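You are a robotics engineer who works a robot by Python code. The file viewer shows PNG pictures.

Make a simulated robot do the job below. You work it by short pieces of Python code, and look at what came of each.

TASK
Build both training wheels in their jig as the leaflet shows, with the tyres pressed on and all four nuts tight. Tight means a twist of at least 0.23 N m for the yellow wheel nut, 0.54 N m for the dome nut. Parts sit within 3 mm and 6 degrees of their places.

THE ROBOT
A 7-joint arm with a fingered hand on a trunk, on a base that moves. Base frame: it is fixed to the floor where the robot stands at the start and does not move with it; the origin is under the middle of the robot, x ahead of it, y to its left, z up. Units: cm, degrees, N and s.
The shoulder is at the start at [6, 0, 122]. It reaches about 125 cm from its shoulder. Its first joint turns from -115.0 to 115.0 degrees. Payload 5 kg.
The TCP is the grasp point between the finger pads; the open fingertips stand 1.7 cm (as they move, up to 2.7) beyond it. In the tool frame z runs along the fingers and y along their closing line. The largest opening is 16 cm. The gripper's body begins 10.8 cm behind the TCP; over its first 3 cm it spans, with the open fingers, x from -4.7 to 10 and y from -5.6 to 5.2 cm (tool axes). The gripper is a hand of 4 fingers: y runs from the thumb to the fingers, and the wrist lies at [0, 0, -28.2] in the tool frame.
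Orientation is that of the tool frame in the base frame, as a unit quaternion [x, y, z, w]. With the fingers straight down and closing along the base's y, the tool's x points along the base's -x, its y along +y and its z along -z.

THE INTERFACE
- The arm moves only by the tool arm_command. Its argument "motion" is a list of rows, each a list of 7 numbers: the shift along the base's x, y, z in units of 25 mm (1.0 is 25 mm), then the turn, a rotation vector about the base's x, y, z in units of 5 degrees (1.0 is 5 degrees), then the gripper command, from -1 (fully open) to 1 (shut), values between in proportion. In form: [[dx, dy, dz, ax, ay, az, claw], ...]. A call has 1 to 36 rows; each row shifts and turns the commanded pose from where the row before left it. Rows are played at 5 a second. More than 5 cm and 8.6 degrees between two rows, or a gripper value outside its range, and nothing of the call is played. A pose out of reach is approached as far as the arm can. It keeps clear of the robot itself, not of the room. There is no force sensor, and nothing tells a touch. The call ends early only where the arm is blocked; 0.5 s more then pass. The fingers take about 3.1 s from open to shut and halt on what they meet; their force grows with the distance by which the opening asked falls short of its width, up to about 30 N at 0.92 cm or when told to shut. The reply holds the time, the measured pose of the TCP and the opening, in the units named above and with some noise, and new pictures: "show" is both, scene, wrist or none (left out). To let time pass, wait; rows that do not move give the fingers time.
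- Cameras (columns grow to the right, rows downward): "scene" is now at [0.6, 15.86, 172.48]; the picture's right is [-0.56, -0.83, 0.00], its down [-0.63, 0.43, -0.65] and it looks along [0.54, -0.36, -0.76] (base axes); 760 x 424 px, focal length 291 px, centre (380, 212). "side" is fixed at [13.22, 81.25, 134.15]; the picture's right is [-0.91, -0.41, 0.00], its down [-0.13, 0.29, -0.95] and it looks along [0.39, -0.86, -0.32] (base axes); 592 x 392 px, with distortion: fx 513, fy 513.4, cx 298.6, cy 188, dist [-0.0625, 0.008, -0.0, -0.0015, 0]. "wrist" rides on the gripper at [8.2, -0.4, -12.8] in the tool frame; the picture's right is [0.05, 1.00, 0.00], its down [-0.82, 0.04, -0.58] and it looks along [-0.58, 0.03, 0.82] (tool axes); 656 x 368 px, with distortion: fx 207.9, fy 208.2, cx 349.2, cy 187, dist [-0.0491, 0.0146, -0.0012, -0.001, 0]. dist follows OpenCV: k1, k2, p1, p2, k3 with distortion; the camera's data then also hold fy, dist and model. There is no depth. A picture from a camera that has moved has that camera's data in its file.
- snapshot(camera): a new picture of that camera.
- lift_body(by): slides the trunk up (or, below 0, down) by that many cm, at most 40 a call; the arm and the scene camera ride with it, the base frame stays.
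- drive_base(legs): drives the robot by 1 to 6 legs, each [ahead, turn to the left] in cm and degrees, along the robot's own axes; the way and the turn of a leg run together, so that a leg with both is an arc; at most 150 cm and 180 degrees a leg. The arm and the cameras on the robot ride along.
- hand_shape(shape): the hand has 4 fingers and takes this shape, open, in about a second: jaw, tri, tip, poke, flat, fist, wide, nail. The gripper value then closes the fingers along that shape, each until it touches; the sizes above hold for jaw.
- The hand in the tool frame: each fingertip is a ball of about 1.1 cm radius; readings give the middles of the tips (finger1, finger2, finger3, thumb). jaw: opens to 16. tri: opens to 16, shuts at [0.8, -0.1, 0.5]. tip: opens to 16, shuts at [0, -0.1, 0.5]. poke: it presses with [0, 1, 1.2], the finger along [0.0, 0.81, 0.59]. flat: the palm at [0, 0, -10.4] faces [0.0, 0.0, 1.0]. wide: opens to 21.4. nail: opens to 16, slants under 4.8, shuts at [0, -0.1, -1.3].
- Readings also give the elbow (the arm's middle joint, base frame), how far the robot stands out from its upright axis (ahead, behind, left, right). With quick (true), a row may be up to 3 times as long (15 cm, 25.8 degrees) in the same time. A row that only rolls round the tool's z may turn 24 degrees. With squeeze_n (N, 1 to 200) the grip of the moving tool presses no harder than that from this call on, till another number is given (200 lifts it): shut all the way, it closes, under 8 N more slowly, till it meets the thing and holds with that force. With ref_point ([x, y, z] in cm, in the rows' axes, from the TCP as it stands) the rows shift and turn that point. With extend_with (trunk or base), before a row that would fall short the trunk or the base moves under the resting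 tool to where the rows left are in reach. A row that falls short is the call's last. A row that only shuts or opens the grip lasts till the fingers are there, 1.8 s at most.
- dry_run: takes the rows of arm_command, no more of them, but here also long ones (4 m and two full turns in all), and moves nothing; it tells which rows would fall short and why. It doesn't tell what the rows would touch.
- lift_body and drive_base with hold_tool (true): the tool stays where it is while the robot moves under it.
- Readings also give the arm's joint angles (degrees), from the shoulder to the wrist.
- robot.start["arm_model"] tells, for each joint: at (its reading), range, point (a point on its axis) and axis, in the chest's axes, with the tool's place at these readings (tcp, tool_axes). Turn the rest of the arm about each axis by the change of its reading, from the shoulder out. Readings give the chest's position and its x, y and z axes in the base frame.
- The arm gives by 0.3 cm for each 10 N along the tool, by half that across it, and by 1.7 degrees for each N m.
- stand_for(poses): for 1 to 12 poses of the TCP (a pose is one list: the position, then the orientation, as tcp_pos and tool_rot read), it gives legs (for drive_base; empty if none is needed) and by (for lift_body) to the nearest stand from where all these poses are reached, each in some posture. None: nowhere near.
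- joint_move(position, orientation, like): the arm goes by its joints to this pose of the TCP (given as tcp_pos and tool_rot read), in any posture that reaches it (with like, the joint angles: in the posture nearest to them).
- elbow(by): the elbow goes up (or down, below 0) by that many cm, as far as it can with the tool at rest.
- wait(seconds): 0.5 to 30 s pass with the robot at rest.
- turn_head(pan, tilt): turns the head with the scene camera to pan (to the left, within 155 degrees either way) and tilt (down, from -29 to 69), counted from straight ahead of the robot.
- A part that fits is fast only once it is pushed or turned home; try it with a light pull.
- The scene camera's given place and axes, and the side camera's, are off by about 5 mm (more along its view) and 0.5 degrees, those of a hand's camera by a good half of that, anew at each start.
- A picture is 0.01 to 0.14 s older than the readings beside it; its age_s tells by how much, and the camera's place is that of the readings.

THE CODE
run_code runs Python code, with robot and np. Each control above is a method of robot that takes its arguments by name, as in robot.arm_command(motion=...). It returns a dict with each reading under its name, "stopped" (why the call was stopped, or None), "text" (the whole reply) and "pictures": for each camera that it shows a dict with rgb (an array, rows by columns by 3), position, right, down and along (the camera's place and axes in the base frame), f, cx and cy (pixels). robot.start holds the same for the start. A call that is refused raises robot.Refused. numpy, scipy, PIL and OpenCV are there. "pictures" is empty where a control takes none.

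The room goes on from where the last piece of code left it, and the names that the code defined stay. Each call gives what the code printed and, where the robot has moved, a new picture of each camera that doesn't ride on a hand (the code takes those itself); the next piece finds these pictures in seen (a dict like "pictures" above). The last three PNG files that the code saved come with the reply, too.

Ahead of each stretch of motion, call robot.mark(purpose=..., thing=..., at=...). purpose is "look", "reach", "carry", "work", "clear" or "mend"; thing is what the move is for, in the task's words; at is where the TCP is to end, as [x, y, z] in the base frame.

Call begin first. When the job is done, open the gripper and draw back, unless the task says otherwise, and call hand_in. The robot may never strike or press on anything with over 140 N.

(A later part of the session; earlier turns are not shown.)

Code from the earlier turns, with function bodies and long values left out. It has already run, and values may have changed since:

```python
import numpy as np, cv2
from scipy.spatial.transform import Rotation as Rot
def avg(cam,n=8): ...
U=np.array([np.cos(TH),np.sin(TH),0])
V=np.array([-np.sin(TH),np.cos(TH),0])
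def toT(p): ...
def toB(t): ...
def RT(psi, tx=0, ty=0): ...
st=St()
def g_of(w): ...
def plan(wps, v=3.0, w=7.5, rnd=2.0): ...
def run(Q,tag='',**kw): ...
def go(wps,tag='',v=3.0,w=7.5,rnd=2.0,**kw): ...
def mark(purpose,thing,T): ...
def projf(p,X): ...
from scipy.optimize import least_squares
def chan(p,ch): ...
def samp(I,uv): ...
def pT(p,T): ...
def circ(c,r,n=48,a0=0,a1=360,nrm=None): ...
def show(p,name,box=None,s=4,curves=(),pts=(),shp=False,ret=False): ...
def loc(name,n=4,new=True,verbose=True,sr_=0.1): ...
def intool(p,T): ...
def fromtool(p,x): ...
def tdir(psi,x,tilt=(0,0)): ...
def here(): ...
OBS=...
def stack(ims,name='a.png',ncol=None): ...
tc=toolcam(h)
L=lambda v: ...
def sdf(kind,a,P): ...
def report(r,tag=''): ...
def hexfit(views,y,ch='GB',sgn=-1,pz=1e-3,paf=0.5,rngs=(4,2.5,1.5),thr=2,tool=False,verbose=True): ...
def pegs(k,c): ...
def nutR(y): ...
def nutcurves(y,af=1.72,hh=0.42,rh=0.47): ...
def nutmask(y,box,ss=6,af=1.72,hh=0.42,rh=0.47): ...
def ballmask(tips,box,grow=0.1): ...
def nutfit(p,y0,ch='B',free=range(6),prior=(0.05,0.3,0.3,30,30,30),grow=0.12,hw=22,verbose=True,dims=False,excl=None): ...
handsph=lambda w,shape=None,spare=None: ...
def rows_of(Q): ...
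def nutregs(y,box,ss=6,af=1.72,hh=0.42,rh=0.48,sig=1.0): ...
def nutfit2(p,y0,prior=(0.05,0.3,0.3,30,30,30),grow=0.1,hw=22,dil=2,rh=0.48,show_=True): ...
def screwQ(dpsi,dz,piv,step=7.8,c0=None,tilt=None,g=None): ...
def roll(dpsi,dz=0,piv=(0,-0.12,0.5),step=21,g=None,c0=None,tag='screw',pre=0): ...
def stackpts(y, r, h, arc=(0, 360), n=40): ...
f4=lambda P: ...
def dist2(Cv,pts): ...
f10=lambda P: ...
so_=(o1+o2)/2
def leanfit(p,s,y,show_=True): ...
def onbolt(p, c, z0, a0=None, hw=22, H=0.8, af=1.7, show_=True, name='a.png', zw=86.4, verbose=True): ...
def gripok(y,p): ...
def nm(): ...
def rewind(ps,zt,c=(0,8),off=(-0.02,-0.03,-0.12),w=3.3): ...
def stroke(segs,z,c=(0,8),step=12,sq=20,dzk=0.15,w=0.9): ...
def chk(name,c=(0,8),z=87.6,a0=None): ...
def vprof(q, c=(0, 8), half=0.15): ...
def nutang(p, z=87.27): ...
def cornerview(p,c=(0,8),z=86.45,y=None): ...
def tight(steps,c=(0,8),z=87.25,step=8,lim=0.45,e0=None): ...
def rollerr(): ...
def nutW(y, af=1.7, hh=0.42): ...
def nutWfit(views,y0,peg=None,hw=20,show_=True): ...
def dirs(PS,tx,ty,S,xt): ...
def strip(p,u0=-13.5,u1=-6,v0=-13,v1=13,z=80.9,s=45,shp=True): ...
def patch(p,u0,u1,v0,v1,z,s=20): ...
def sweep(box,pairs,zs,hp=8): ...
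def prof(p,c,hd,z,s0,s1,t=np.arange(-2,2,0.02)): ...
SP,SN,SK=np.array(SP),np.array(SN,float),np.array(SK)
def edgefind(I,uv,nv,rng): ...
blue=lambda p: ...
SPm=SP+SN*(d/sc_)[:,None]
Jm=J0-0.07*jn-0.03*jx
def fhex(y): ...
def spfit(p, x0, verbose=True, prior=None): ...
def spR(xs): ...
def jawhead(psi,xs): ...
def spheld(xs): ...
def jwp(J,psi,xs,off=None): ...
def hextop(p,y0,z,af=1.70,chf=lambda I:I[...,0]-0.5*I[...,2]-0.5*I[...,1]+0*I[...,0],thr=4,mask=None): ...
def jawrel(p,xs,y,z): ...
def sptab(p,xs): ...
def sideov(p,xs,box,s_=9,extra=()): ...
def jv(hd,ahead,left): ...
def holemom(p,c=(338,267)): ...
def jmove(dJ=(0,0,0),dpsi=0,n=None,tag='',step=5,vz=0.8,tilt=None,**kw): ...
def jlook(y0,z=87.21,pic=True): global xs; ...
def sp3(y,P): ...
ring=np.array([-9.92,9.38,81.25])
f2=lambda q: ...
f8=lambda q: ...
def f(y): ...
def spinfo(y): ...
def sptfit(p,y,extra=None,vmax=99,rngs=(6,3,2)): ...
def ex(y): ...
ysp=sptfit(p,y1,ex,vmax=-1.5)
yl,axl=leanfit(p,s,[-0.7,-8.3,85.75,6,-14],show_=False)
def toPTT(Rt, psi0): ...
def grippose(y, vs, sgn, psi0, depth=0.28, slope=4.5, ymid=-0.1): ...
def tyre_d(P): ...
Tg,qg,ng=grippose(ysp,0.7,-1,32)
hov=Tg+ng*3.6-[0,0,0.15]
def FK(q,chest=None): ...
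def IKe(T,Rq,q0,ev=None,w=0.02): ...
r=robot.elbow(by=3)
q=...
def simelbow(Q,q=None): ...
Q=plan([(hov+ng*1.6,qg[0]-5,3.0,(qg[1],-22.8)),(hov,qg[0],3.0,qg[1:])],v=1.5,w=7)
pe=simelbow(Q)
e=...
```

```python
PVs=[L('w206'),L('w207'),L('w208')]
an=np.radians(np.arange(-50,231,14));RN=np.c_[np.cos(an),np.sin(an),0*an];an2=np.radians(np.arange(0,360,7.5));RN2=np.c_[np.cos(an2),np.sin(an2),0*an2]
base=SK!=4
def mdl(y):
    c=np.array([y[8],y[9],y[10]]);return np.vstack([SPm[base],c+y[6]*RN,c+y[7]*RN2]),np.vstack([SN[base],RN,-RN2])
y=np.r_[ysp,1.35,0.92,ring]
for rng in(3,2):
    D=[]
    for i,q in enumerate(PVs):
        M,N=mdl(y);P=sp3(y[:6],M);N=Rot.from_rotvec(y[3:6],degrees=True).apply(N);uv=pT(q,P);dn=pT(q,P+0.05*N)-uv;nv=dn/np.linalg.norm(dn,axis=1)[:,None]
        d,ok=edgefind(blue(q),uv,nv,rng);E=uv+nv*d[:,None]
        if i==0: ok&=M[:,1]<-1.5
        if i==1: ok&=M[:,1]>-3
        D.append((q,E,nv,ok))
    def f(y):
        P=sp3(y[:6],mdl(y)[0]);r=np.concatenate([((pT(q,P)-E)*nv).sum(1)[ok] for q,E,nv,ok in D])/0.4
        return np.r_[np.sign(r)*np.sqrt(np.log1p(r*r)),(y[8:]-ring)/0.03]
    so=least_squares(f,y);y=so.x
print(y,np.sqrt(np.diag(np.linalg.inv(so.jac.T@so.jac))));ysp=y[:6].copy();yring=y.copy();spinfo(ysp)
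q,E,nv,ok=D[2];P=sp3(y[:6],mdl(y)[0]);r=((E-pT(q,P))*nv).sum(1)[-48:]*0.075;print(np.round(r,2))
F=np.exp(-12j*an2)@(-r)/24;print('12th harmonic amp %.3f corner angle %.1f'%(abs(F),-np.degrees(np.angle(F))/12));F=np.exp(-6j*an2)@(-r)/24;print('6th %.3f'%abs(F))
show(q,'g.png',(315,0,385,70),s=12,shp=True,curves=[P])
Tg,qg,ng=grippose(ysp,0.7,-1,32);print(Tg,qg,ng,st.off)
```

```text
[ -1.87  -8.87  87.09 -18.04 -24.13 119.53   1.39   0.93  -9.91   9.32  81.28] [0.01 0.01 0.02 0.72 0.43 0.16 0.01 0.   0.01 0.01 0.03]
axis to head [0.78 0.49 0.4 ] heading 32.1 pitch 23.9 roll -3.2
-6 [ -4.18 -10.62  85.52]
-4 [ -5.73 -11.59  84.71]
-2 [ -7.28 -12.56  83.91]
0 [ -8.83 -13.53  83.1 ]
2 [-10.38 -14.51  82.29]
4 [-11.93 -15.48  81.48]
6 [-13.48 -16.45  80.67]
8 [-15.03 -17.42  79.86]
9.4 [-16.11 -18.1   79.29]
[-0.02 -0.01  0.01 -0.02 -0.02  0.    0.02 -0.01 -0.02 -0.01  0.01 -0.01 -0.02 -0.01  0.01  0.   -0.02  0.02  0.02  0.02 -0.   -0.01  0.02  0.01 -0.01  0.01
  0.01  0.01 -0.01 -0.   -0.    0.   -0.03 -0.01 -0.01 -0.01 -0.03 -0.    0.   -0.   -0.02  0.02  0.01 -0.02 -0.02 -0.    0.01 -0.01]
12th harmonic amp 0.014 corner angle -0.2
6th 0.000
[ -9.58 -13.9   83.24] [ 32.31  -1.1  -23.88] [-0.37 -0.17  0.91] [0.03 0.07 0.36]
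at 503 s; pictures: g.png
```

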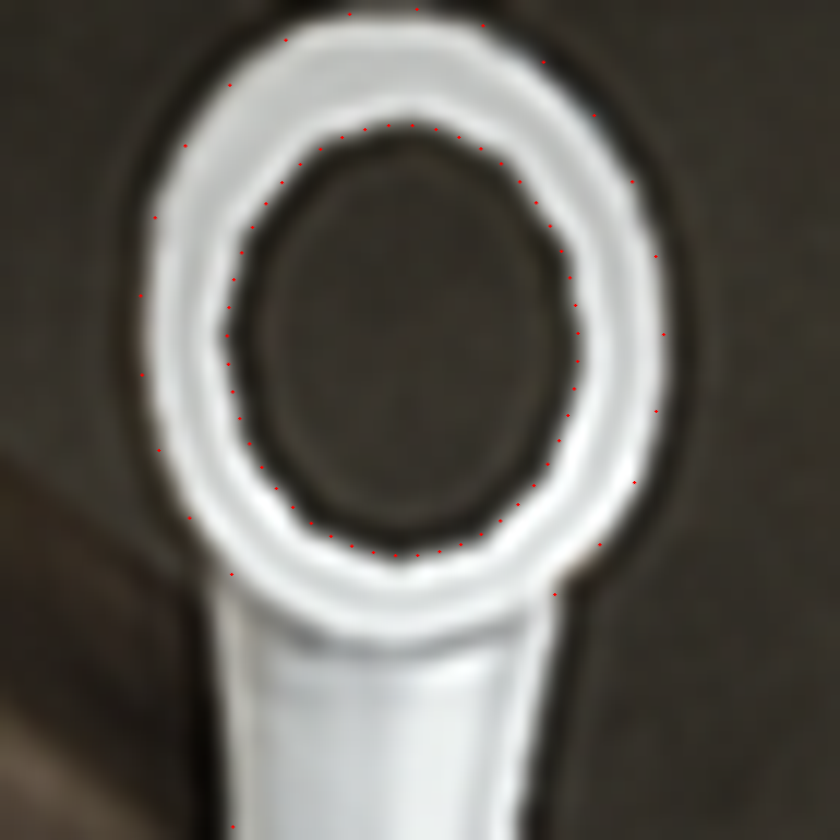

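```python
def shankrel(p,y,vs=0.7):
    R=Rot.from_rotvec(y[3:6],degrees=True);out=[]
    for v in(vs+3,vs,vs-3): out.append(intool(p,sp3(y,[[-10.04+0.007*v,v,80.89+0.013*v]])[0]))
    n=p['R'].inv().apply(toB(R.apply([0,0,1.]))-toB(np.zeros(3)));print('  shank top in tool',np.round(out,2).tolist(),'normal',n)
def sprefit(p,y0,pri=(0.15,0.15,0.15,1,1,1)):
    y=np.array(y0,float);M,N0=mdl(yring);tp=np.array(p['read']['fingertips'])
    for rng in(4,2):
        P=sp3(y,M);N=Rot.from_rotvec(y[3:6],degrees=True).apply(N0);uv=pT(p,P);dn=pT(p,P+0.05*N)-uv;nv=dn/np.linalg.norm(dn,axis=1)[:,None]
        d,ok=edgefind(blue(p),uv,nv,rng);E=uv+nv*d[:,None];X=intool(p,P)
        for t in tp: ok&=~((abs(X[:,0]-t[0]+0.3)<1.25)&(abs(X[:,1]-t[1])<1.35))
        def f(y):
            r=((pT(p,sp3(y,M))-E)*nv).sum(1)[ok]/0.4
            return np.r_[np.sign(r)*np.sqrt(np.log1p(r*r)),(y-y0)/np.array(pri)]
        y=least_squares(f,y).x
    return y
T=Tg-[0.0,0.05,0.33]
go([(T+ng*1.2,qg[0],2.9,qg[1:]),(T,qg[0],2.8,qg[1:])],'down',v=1.0,rnd=0.3)
p=loc(nm(),n=6);shankrel(p,ysp);y2=sprefit(p,ysp);print(y2-ysp);shankrel(p,y2);print(st.last['fingertips'])
s=avg('side',8)
stack([show(p,'',(250,0,450,290),s=3,curves=[sp3(y2,mdl(yring)[0])],ret=True),show(s,'',(320,185,410,265),s=10,shp=True,ret=True)],'g.png')
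```

```text
down t 504.5 T [ -9.63 -13.79  83.15] err [-0.05  0.16  0.24] rot [-0.26  0.17  0.03] w 2.86 j7 -86.4 
  ELBOW [-29.61 -22.14 153.84]
 loc w209 n 45 med 0.11 dv [ 0.09  0.01 -0.02  0.02  0.01 -0.  ] sd [0.03 0.06 0.06] tool [ -9.58 -13.97  83.18] off [-0.   -0.02  0.27] roff [-0.11  0.04 -0.02]
  shank top in tool [[2.94, -0.02, 0.19], [-0.06, -0.02, 0.18], [-3.06, -0.02, 0.18]] normal [ 0.01  0.08 -1.  ]
[-0.01 -0.04  0.01 -0.47  0.65 -0.07]
  shank top in tool [[2.97, -0.05, 0.1], [-0.03, -0.05, 0.11], [-3.03, -0.05, 0.12]] normal [ 0.01  0.09 -1.  ]
[[3.02, 2.43, 0.56], [-0.03, 2.52, 0.67], [-3.01, 2.36, 0.61], [-0.02, -2.62, 0.39]]
at 505 s; pictures: scene, side, g.png
```

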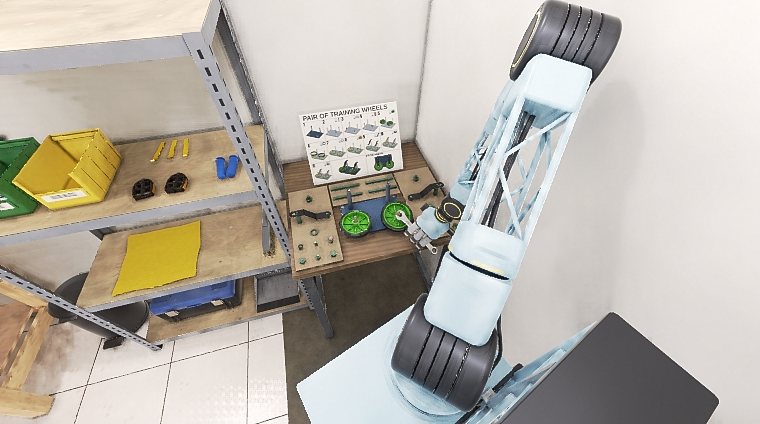

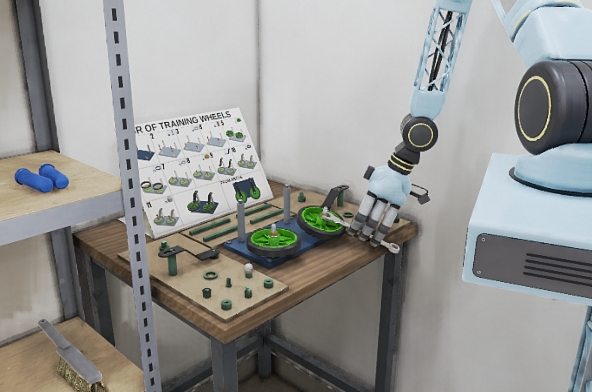

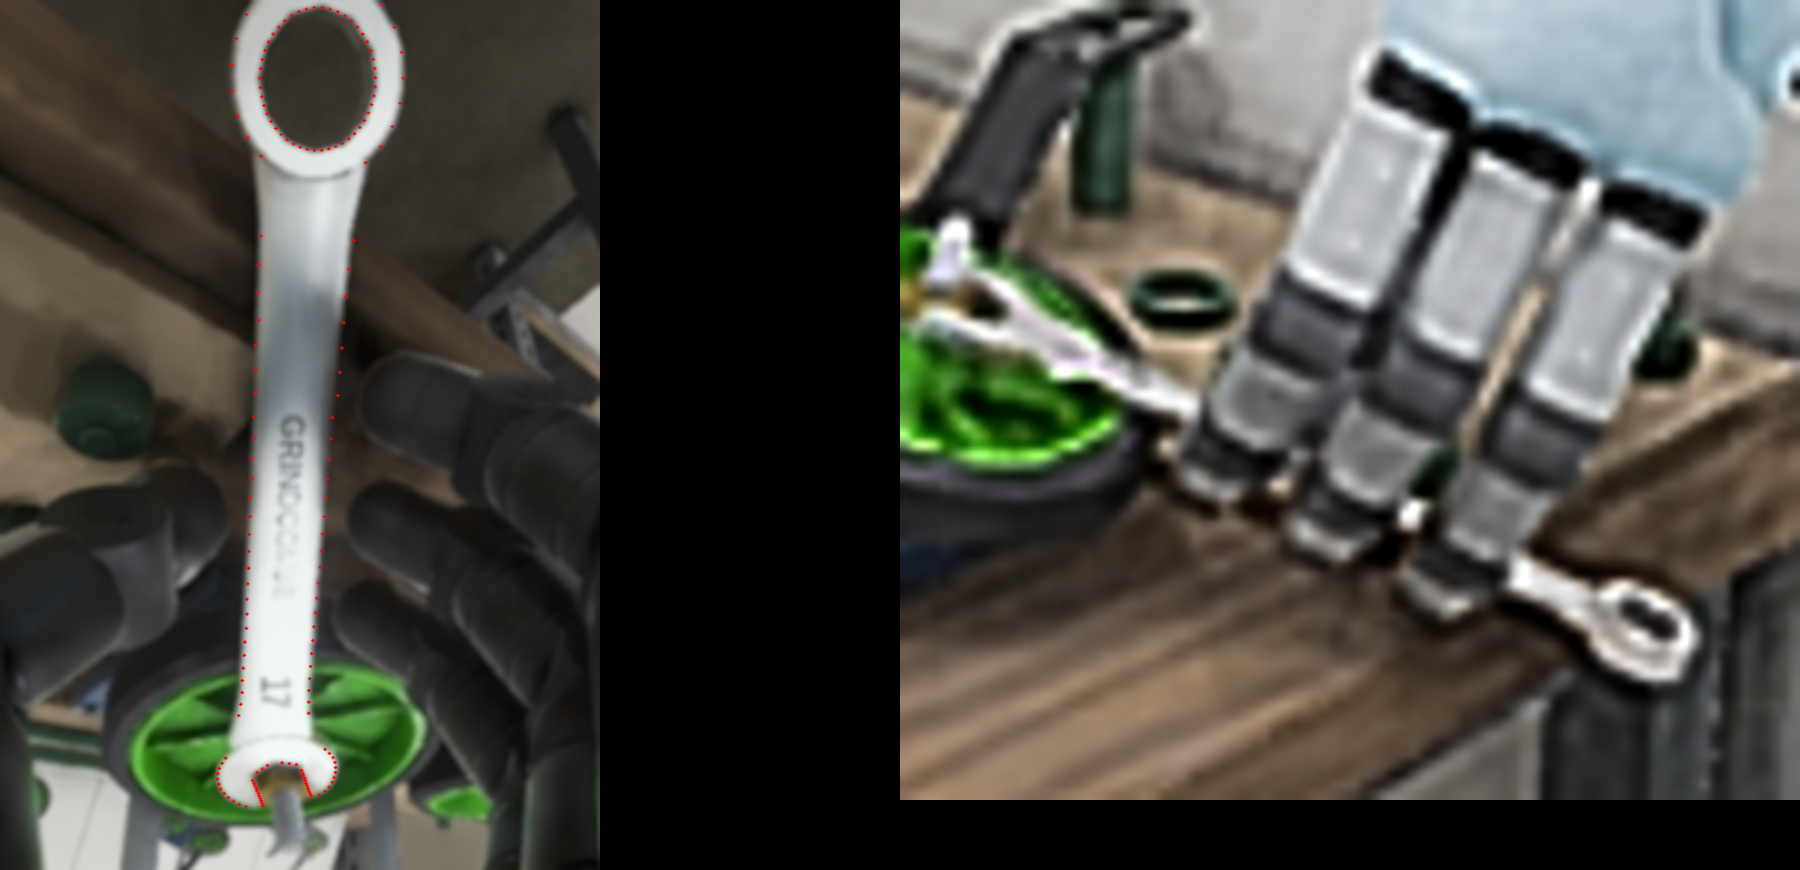

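```python
T1=here()+tdir(st.psi,(0,0.05,-0.09),st.tilt);T2=T1+tdir(st.psi,(0,0.2,0),st.tilt)
run(np.array([np.r_[T1,st.psi,st.tilt,g_of(2.2)],np.r_[T1,st.psi,st.tilt,1],np.r_[T2,st.psi,st.tilt,1],np.r_[T2,st.psi,st.tilt,1],np.r_[T2,st.psi,st.tilt,1]]),'grip',squeeze_n=20)
p=loc(nm(),n=6);y3=sprefit(p,y2,(0.4,0.4,0.2,2,2,2));print(y3-y2);shankrel(p,y3);print(st.last['fingertips'])
s=avg('side',8)
stack([show(p,'',(250,0,450,290),s=3,curves=[sp3(y3,mdl(yring)[0])],ret=True),show(s,'',(290,185,410,265),s=8,shp=True,ret=True)],'g.png')
```

```text
grip t 506.0 T [ -9.8  -13.8   83.13] err [-0.05 -0.04  0.14] rot [-0.17 -0.18 -0.21] w 1.74 j7 -87.0 
  ELBOW [-29.22 -21.74 154.16]
 loc w210 n 53 med 0.09 dv [ 0.02 -0.07 -0.1  -0.01  0.01  0.04] sd [0.04 0.04 0.05] tool [ -9.67 -13.84  83.13] off [ 0.07 -0.08  0.14] roff [-0.12 -0.1  -0.04]
[-0.07 -0.04 -0.01 -0.53  0.06 -1.44]
  shank top in tool [[3.03, 0.08, 0.11], [0.03, 0.02, 0.11], [-2.97, -0.05, 0.1]] normal [ 0.01  0.1  -1.  ]
[[3.06, 1.82, 0.5], [0.05, 1.84, 0.58], [-3.01, 1.71, 0.55], [0.02, -1.77, 0.27]]
at 506 s; pictures: scene, side, g.png
```

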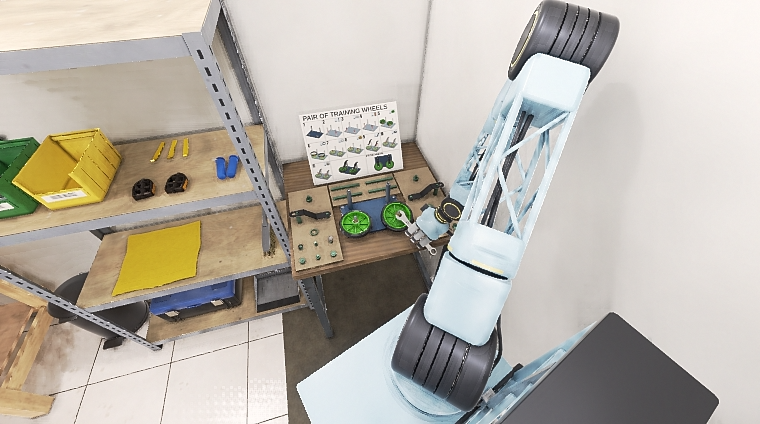

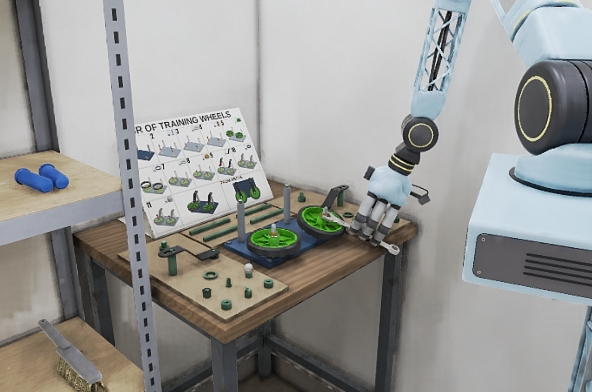

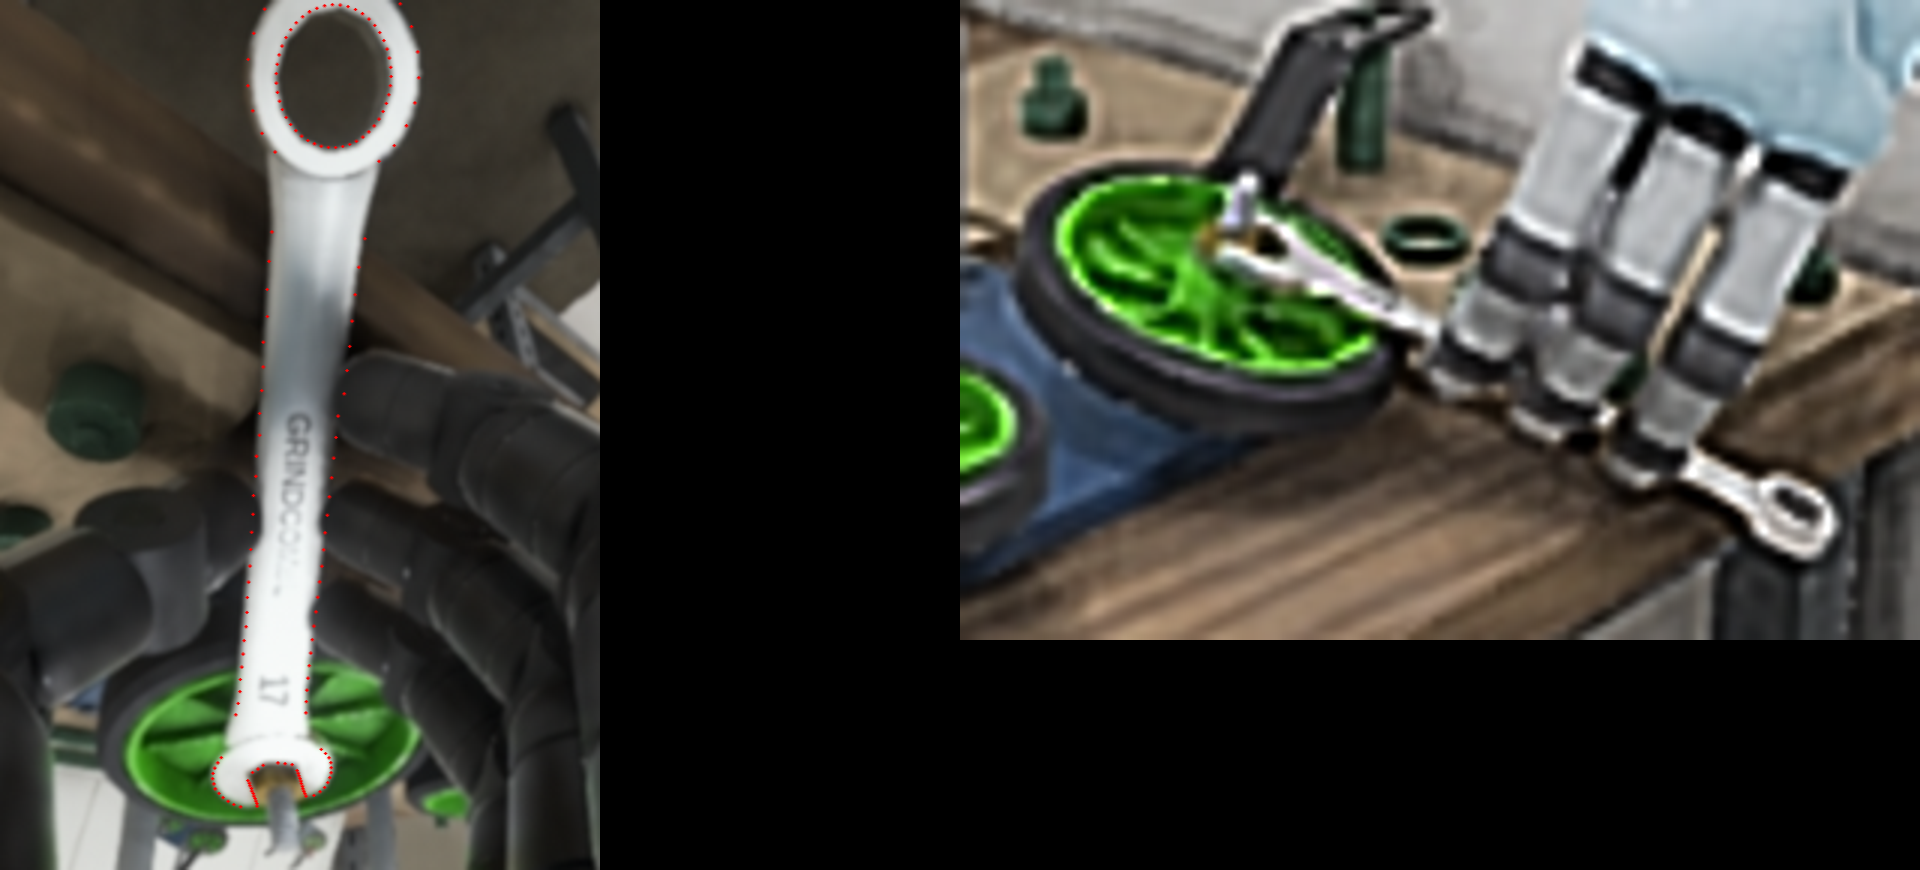

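```python
RS1=Rot.from_matrix(np.array([[0,1,0],[1,0,0],[0,0,-1.]]));RC=yring[8:11].copy();M1,N1=mdl(yring);M1=M1-RC
K1=np.r_[SK[base],np.full(len(RN),4),np.full(len(RN2),5)]
def Rh(x): return Rot.from_rotvec(x[3:],degrees=True)*RS1
def inh(x,P): return x[:3]+Rh(x).apply(np.array(P,float)-RC)
RTB=Rot.from_matrix(np.c_[U,V,[0,0,1.]])
Rsp=p['R'].inv()*RTB*Rot.from_rotvec(y3[3:],degrees=True)
xr=np.r_[intool(p,sp3(y3,[RC])[0]),(Rsp*RS1.inv()).as_rotvec(degrees=True)];print(xr)
NL=Rot.from_rotvec([-0.75,0,0],degrees=True).inv().apply([0,0,1.]);print(NL)   # normal of the mid-plane in the lying frame
def leveltilt(x):
    n=Rh(x).apply(NL);return least_squares(lambda t:tdir(0,n,t)[:2],[0,0]).x
TL=leveltilt(xr);print(TL)
def held1(x):
    P=[[-9.97+0.007*v+s_,v,80.65,0.5] for v in np.arange(-6,8,1.0) for s_ in(-0.45,0.45)]
    P+=[[-9.92+1.15*np.cos(a),9.35+1.15*np.sin(a),z_,0.27] for a in np.arange(0,6.2,0.4) for z_ in(80.45,81.0)]
    P+=[[-9.9+1.6*np.cos(a),-9.0+1.6*np.sin(a),80.48,0.35] for a in np.radians(np.arange(-35,246,20))]
    P=np.array(P);return np.c_[inh(x,P[:,:3]),P[:,3]]
Jt=inh(xr,[Jm-[0,0,0.3]])[0];print('J in tool',Jt,fromtool(p,Jt))
def path_pt(keys,xt,n,off):
    # keys: (point, psi, tilt) for a point xt that rides with the tool
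    K=np.array([np.r_[here()+off+tdir(st.psi,xt,st.tilt),st.psi,st.tilt]]+[np.r_[a,b,c] for a,b,c in keys]);t=np.r_[0,np.cumsum(n)]
    D=np.array([np.interp(np.arange(1,t[-1]+1),t,K[:,k]) for k in range(6)]).T
    return np.array([np.r_[d[:3]-off-tdir(d[3],xt,d[4:6]),d[3:6],st.g] for d in D])
of=np.array([0.03,-0.05,0.2])
Q=path_pt([((-2.2,-8.75,87.9),30,(-1.5,-21)),((-2.05,-8.45,88.3),22,(-2.5,-16)),((-0.8,-8.1,88.3),8,(-4.5,-6)),((0.22,-7.9,88.2),-2,TL)],Jt,[3,3,5,5],of)
print(Q[:,:4].round(1));print(simelbow(Q))
for i in(2,5,10,15):
    H=held1(xr);S=handsph(1.7);P=toT(toB(Q[i,:3]+of)+RT(*Q[i,3:6]).apply(S[:,:3]));print(i,'tyre(tipped) %.2f'%(tyre_d(P)-S[:,3]).min(),'upright %.2f'%(sdf('cyl',[0,-8,6.3,85.85],P)-S[:,3]).min(),'peg %.2f'%(sdf(*OBS['pegIR'],P)-S[:,3]).min())
```

```text
[ 8.65  0.29 -0.14  5.65 -0.74  0.82]
[ 0.   -0.01  1.  ]
[-5.64 -0.05]
J in tool [-9.96  0.01  0.38] [-1.84 -8.91 86.82]
[[-10.  -13.6  83.5  31.5]
 [-10.2 -13.5  84.   30.8]
 [-10.4 -13.4  84.5  30. ]
 [-10.7 -12.9  84.9  27.3]
 [-10.9 -12.5  85.3  24.7]
 [-11.1 -12.   85.7  22. ]
 [-11.1 -11.5  86.1  19.2]
 [-11.  -11.   86.4  16.4]
 [-10.9 -10.5  86.7  13.6]
 [-10.8 -10.   87.1  10.8]
 [-10.7  -9.4  87.4   8. ]
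 [-10.5  -9.1  87.6   6. ]
 [-10.4  -8.7  87.8   4. ]
 [-10.2  -8.3  88.    2. ]
 [-10.   -7.9  88.2   0. ]
 [ -9.8  -7.5  88.4  -2. ]]
(array([-21.9, -21.6, -21.5, -20.4, -19.5, -18.9, -19. , -19.1, -19.3, -19.5, -19.6, -19.6, -19.6, -19.6, -19.6, -19.6]), array([ 63.,  42.,  33., 128., -44.,  23., -65.]))
2 tyre(tipped) 1.49 upright 1.73 peg 1.82
5 tyre(tipped) 2.09 upright 1.74 peg 3.64
10 tyre(tipped) 2.52 upright 1.35 peg 6.52
15 tyre(tipped) 2.72 upright 1.44 peg 8.47
at 506 s; pictures: none, as the robot has not moved
```

```python
def rfit(p,x0,pri=(0.3,0.4,0.15,1.5,1.5,3),verbose=True,rngs=(4,2),sel=None):
    I=blue(p);x=np.array(x0,float);tp=np.array(p['read']['fingertips'])
    for rng in rngs:
        P=x[:3]+Rh(x).apply(M1);N=Rh(x).apply(N1);uv=projf(tc,P);dn=projf(tc,P+0.05*N)-uv;nv=dn/np.linalg.norm(dn,axis=1)[:,None]
        d,ok=edgefind(I,uv,nv,rng);E=uv+nv*d[:,None]
        if sel is not None: ok&=sel
        for t in tp: ok&=~((abs(P[:,0]-t[0]+0.4)<1.2)&(abs(P[:,1]-t[1])<1.35))
        def f(x):
            r=((projf(tc,x[:3]+Rh(x).apply(M1))-E)*nv).sum(1)[ok]/0.35
            return np.r_[np.sign(r)*np.sqrt(np.log1p(r*r)),(x-x0)/np.array(pri)]
        so=least_squares(f,x);x=so.x
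    if verbose: print('  ring in tool',x[:3],'rot',x[3:],'shank top z %.2f'%inh(x,[[-10.03,0.7,80.9]])[0][2],'n',ok.sum(),'tips',p['read']['fingertips'])
    return x,x[:3]+Rh(x).apply(M1)
mark('mend','right wheel and bolt',Q[-1,:3])
run(Q[:6],'lift')
p=loc(nm(),n=6);xr,P=rfit(p,xr);s=avg('side',8)
yl,axl=leanfit(None,s,yl,show_=False);print(fromtool(p,inh(xr,[Jm-[0,0,0.3]])[0]))
stack([show(p,'',(250,0,450,320),s=2.7,curves=[projf(tc,P)],ret=True),show(s,'',(290,175,410,265),s=8,shp=True,ret=True)],'g.png')
```

```text
lift t 507.7 T [-11.14 -11.96  85.9 ] err [-0.08  0.04  0.17] rot [0.02 0.18 0.24] w 0.2 j7 -74.8 
  settled after 2
 loc w211 n 109 med 0.11 dv [ 0.07 -0.02  0.04  0.02  0.06 -0.05] sd [0.02 0.03 0.02] tool [-11.21 -11.96  85.95] off [-0.15  0.03  0.22] roff [0.05 0.2  0.27]
  ring in tool [ 8.72  0.97 -0.17] rot [ 5.57 -1.81  2.51] shank top z -0.10 n 10 tips [[3.01, 1.01, 0.61], [-0.03, 1.2, 0.62], [-3.0, 1.07, 0.57], [0.01, -1.24, 0.38]]
  rim [  7.24 -22.    79.11  13.27 -49.26] lean 51.0 n [np.int64(38)] 35 head [  9.75 -21.33  77.  ] nut [  6.11 -22.31  80.05]
[-2.45 -8.28 88.67]
at 508 s; pictures: scene, side, g.png
```

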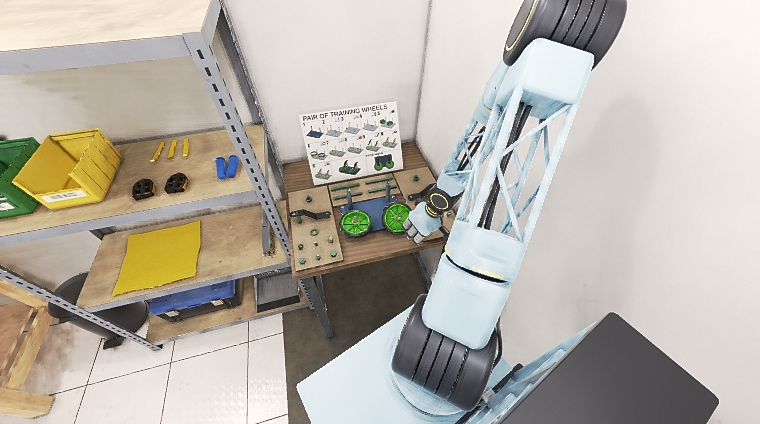

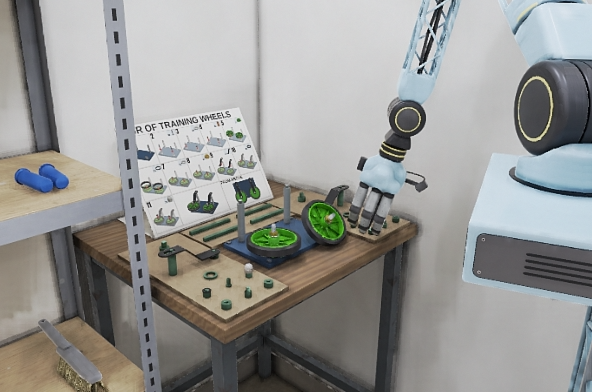

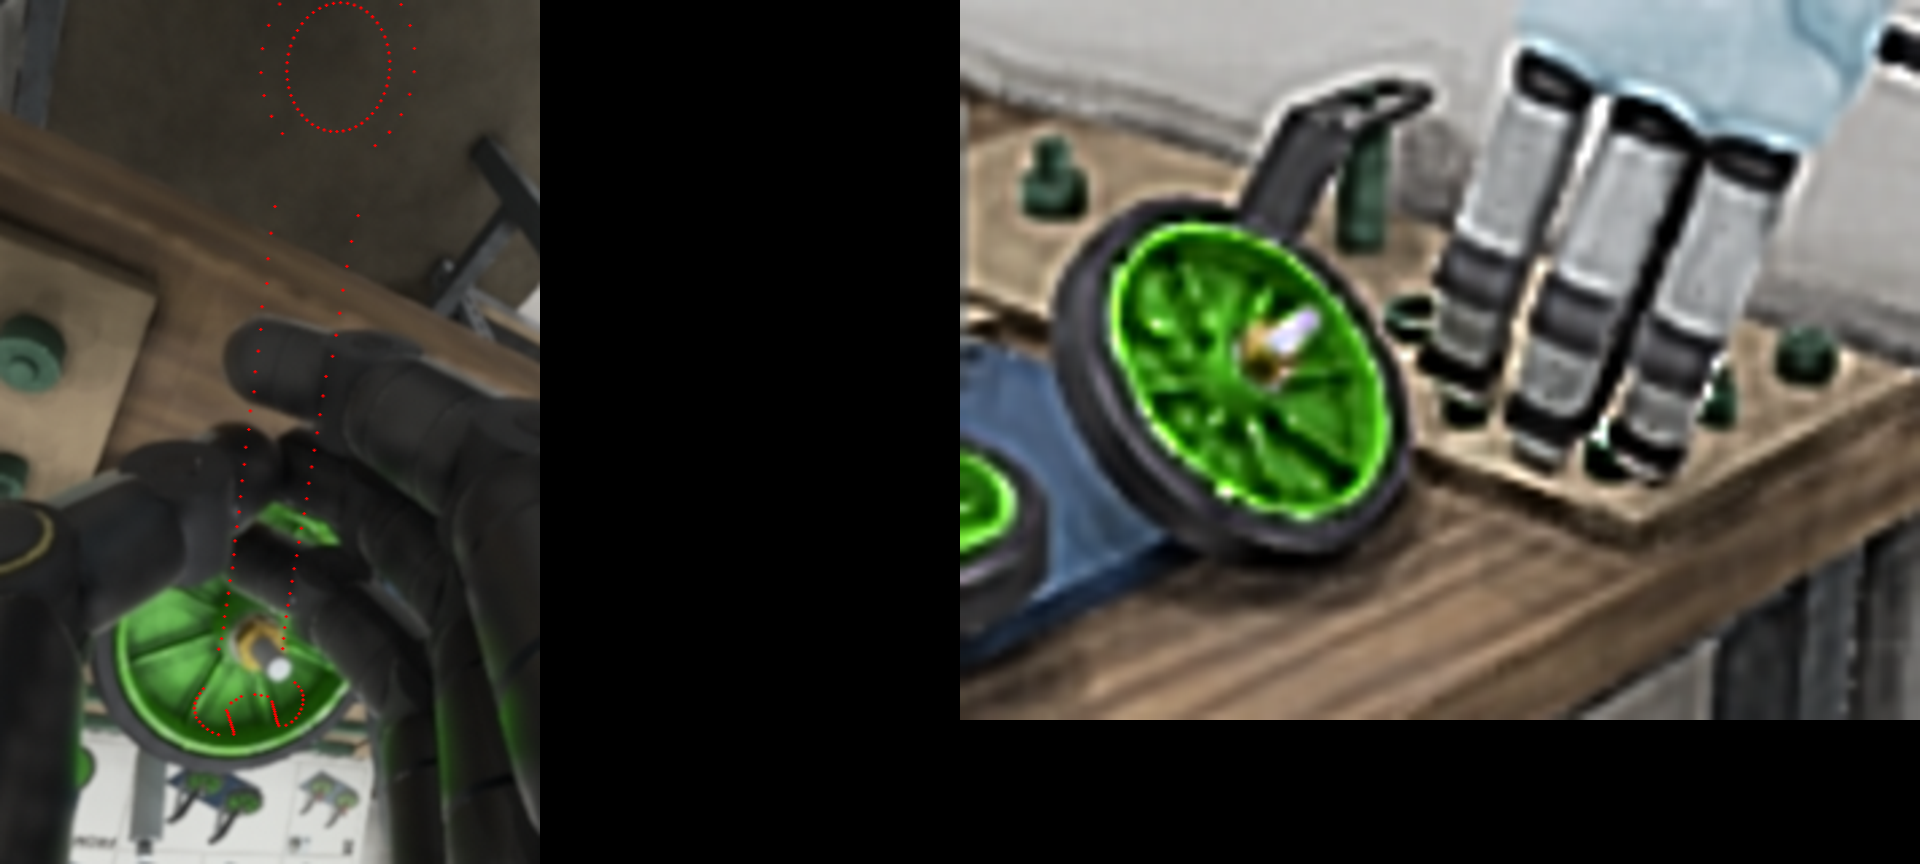

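```python
p=L('w211');s=avg('side',8);sc=avg('scene',8)
show(dict(p,rgb=255*(np.clip(p['rgb'],0,255)/255)**0.6),'g.png',s=2)
show(dict(sc,rgb=255*(np.clip(sc['rgb'],0,255)/255)**0.7),'h.png',(250,150,600,424),s=4)
show(dict(s,rgb=255*(np.clip(s['rgb'],0,255)/255)**0.7),'i.png',s=2)
print(st.last['text'])
```

```text
t: 507.7
tcp_pos: [45.12, -29.81, 85.9]
tool_rot: [-0.032, 0.99, 0.027, 0.137]
width: 0.2
shape: jaw
fingertips: [[3.01, 1.01, 0.61], [-0.03, 1.2, 0.62], [-3.0, 1.07, 0.57], [0.01, -1.24, 0.38]]
joint angles: [60.5, 40.3, 17.1, 134.3, -66.8, -3.2, -74.8]
elbow: [24.32, -30.24, 157.57]
joints allow a turn about the tool's z of: [360.0, -120.0]
trunk travel left (down, up): [-57.5, 41.5]
robot x, y, heading: [0.01, 0.06, 0.0]
stands out: [49.5, 31.0, 35.0, 40.3]
chest position: [-0.02, 0.14, 122.03]
chest axes: [[1.0, 0.0003, -0.0003], [-0.0003, 1.0, -0.0001], [0.0003, 0.0001, 1.0]]
head pan, tilt: [-34.1, 49.6]
at 508 s; pictures: g.png, h.png, i.png
```

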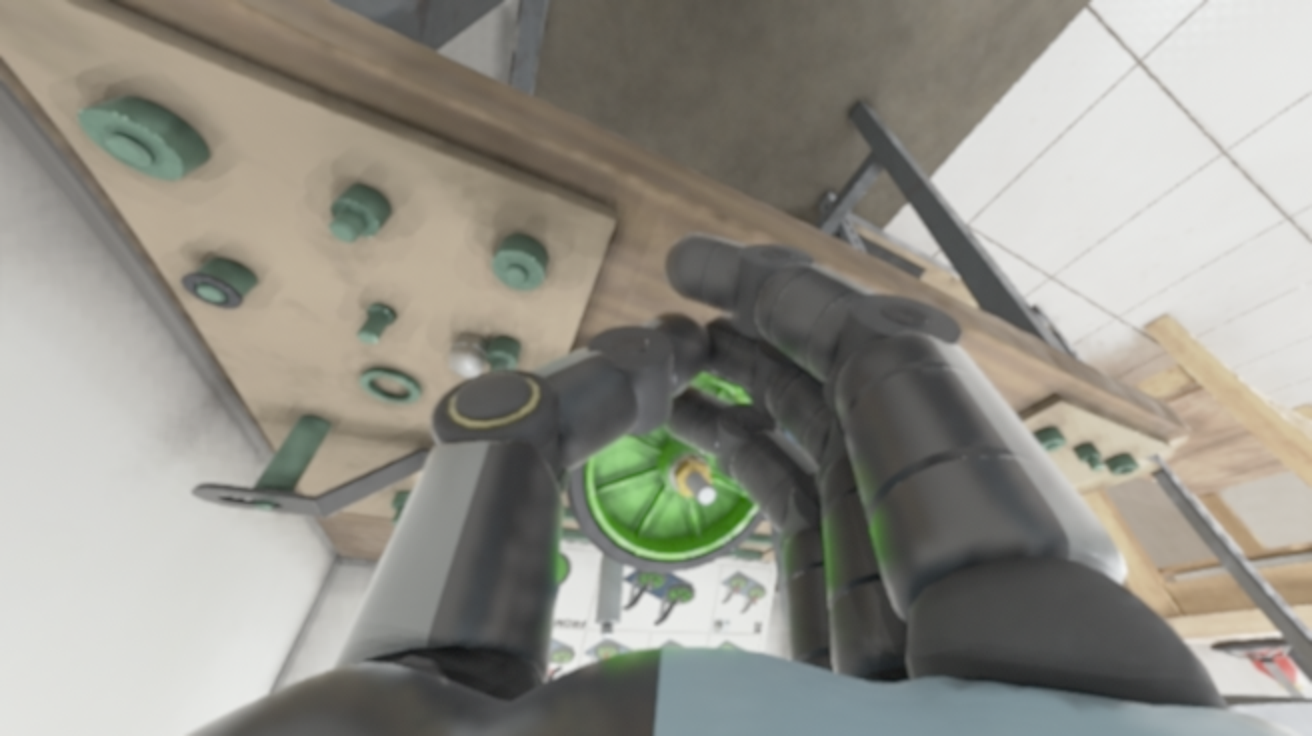

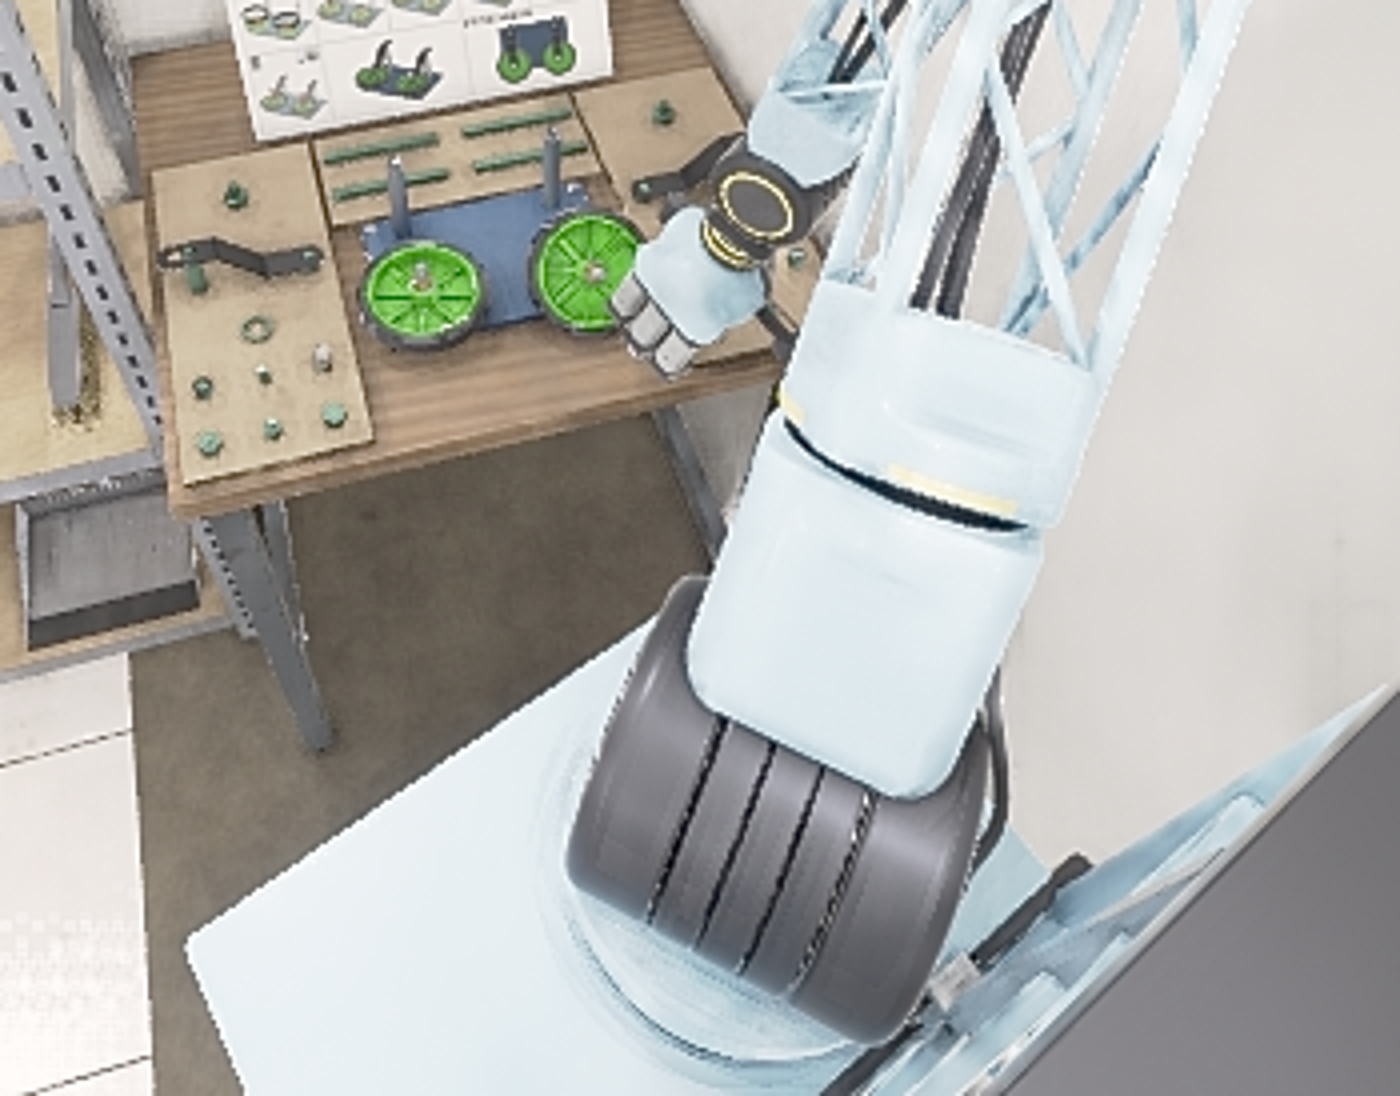

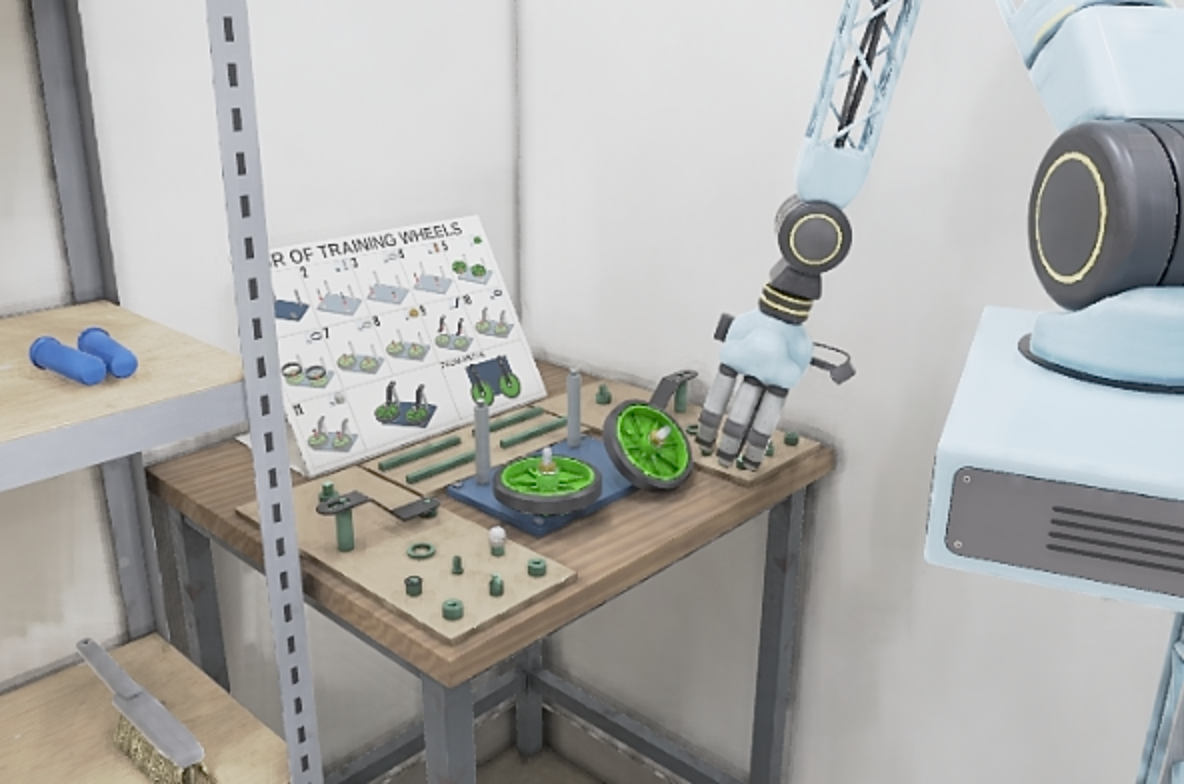

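```python
def wheelfit(views,y,rngs=(5,3,1.5),r=5.25,h=-0.1,pts=()):
    y=np.array(y,float)
    for rng in rngs:
        D=[]
        for q,off,w,thr,k in views:
            P,E=stackpts(y,r,h,n=90);a=pT(q,P)+off;t=np.roll(a,-1,0)-np.roll(a,1,0);t/=np.linalg.norm(t,axis=1,keepdims=True);nn=np.stack([-t[:,1],t[:,0]],-1);nn*=np.sign(((a-a.mean(0))*nn).sum(1))[:,None]
            ss=np.arange(-rng*k,rng*k+.01,.1);pr=samp(chan(q,'GB'),a[:,None]+ss[None,:,None]*nn[:,None]);d=-np.gradient(pr,ss,axis=1);j=d.argmax(1)
            D.append((q,off,w,a+ss[j][:,None]*nn,nn,(j>0)&(j<len(ss)-1)&(d.max(1)>thr)))
        f=lambda z:np.concatenate([w*((pT(q,stackpts(z,r,h,n=90)[0])+off-m)*nn).sum(1)[ok] for q,off,w,m,nn,ok in D]+[2*(pT(q,z[:3]+Rot.from_rotvec([z[3],z[4],0],degrees=True).apply([0,0,hh]))[0]+off-np.array(uv)) for q,off,hh,uv in pts])
        so=least_squares(f,y,loss='cauchy',f_scale=.5,x_scale=[.1,.1,.1,1,1]);y=so.x
    ax=Rot.from_rotvec([y[3],y[4],0],degrees=True).apply([0,0,1]);print('  rim',y.round(2),'axis',ax,'lean %.1f'%np.degrees(np.arccos(ax[2])),'n',[int(d[5].sum()) for d in D],(abs(so.fun)<.6).sum(),'head bottom',(y[:3]-ax*3.35).round(2),'nut mid',(y[:3]+ax*0.97).round(2))
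    return y,ax
def tri(obs):
    return least_squares(lambda X:np.concatenate([pT(q,X)[0]+o-np.array(uv) for q,o,uv in obs]),[-3,-8,85.]).x
tip=tri([(p,0,f2((705,495))),(s,so_,f2((664,434)))]);nut=tri([(p,0,f2((690,474))),(s,so_,f2((655,438)))]);print(tip,nut)
ax0=np.array([-0.7,0.05,0.7]);y0=np.r_[tip-3.3*ax0,-3,-45]
yl,axl=wheelfit([(p,np.zeros(2),0.7,3,1.5),(s,so_,1.5,10,0.8)],y0,pts=[(p,0,3.3,f2((705,495)))])
cv=[stackpts(yl,5.25,-0.1)[0],stackpts(yl,6.3,-1.2)[0],stackpts(yl,0.98,1.37,n=12)[0],stackpts(yl,0.38,3.3,n=12)[0],stackpts(yl,0.9,-3.35,n=12)[0]]
stack([show(dict(p,rgb=255*(np.clip(p['rgb'],0,255)/255)**0.6),'',(270,170,400,300),s=6,shp=True,ret=True,curves=cv),show(s,'',(285,185,365,260),s=10,shp=True,ret=True,curves=[pT(s,c_)+so_ for c_ in cv+[circ([0,-8,83.1],1.75,24)[0]]])],'g.png')
P=stackpts(yl,6.0,-2.1,n=72)[0];print('lowest tyre point',P[P[:,2].argmin()])
```

```text
[-4.02 -7.88 87.78] [-2.71 -8.06 86.23]
  rim [ -2.36  -8.05  85.85   0.91 -45.22] axis [-0.71 -0.01  0.7 ] lean 45.2 n [53, 90] 127 head bottom [ 0.02 -8.01 83.49] nut mid [-3.05 -8.07 86.53]
lowest tyre point [-5.09 -7.99 80.11]
at 508 s; pictures: g.png
```

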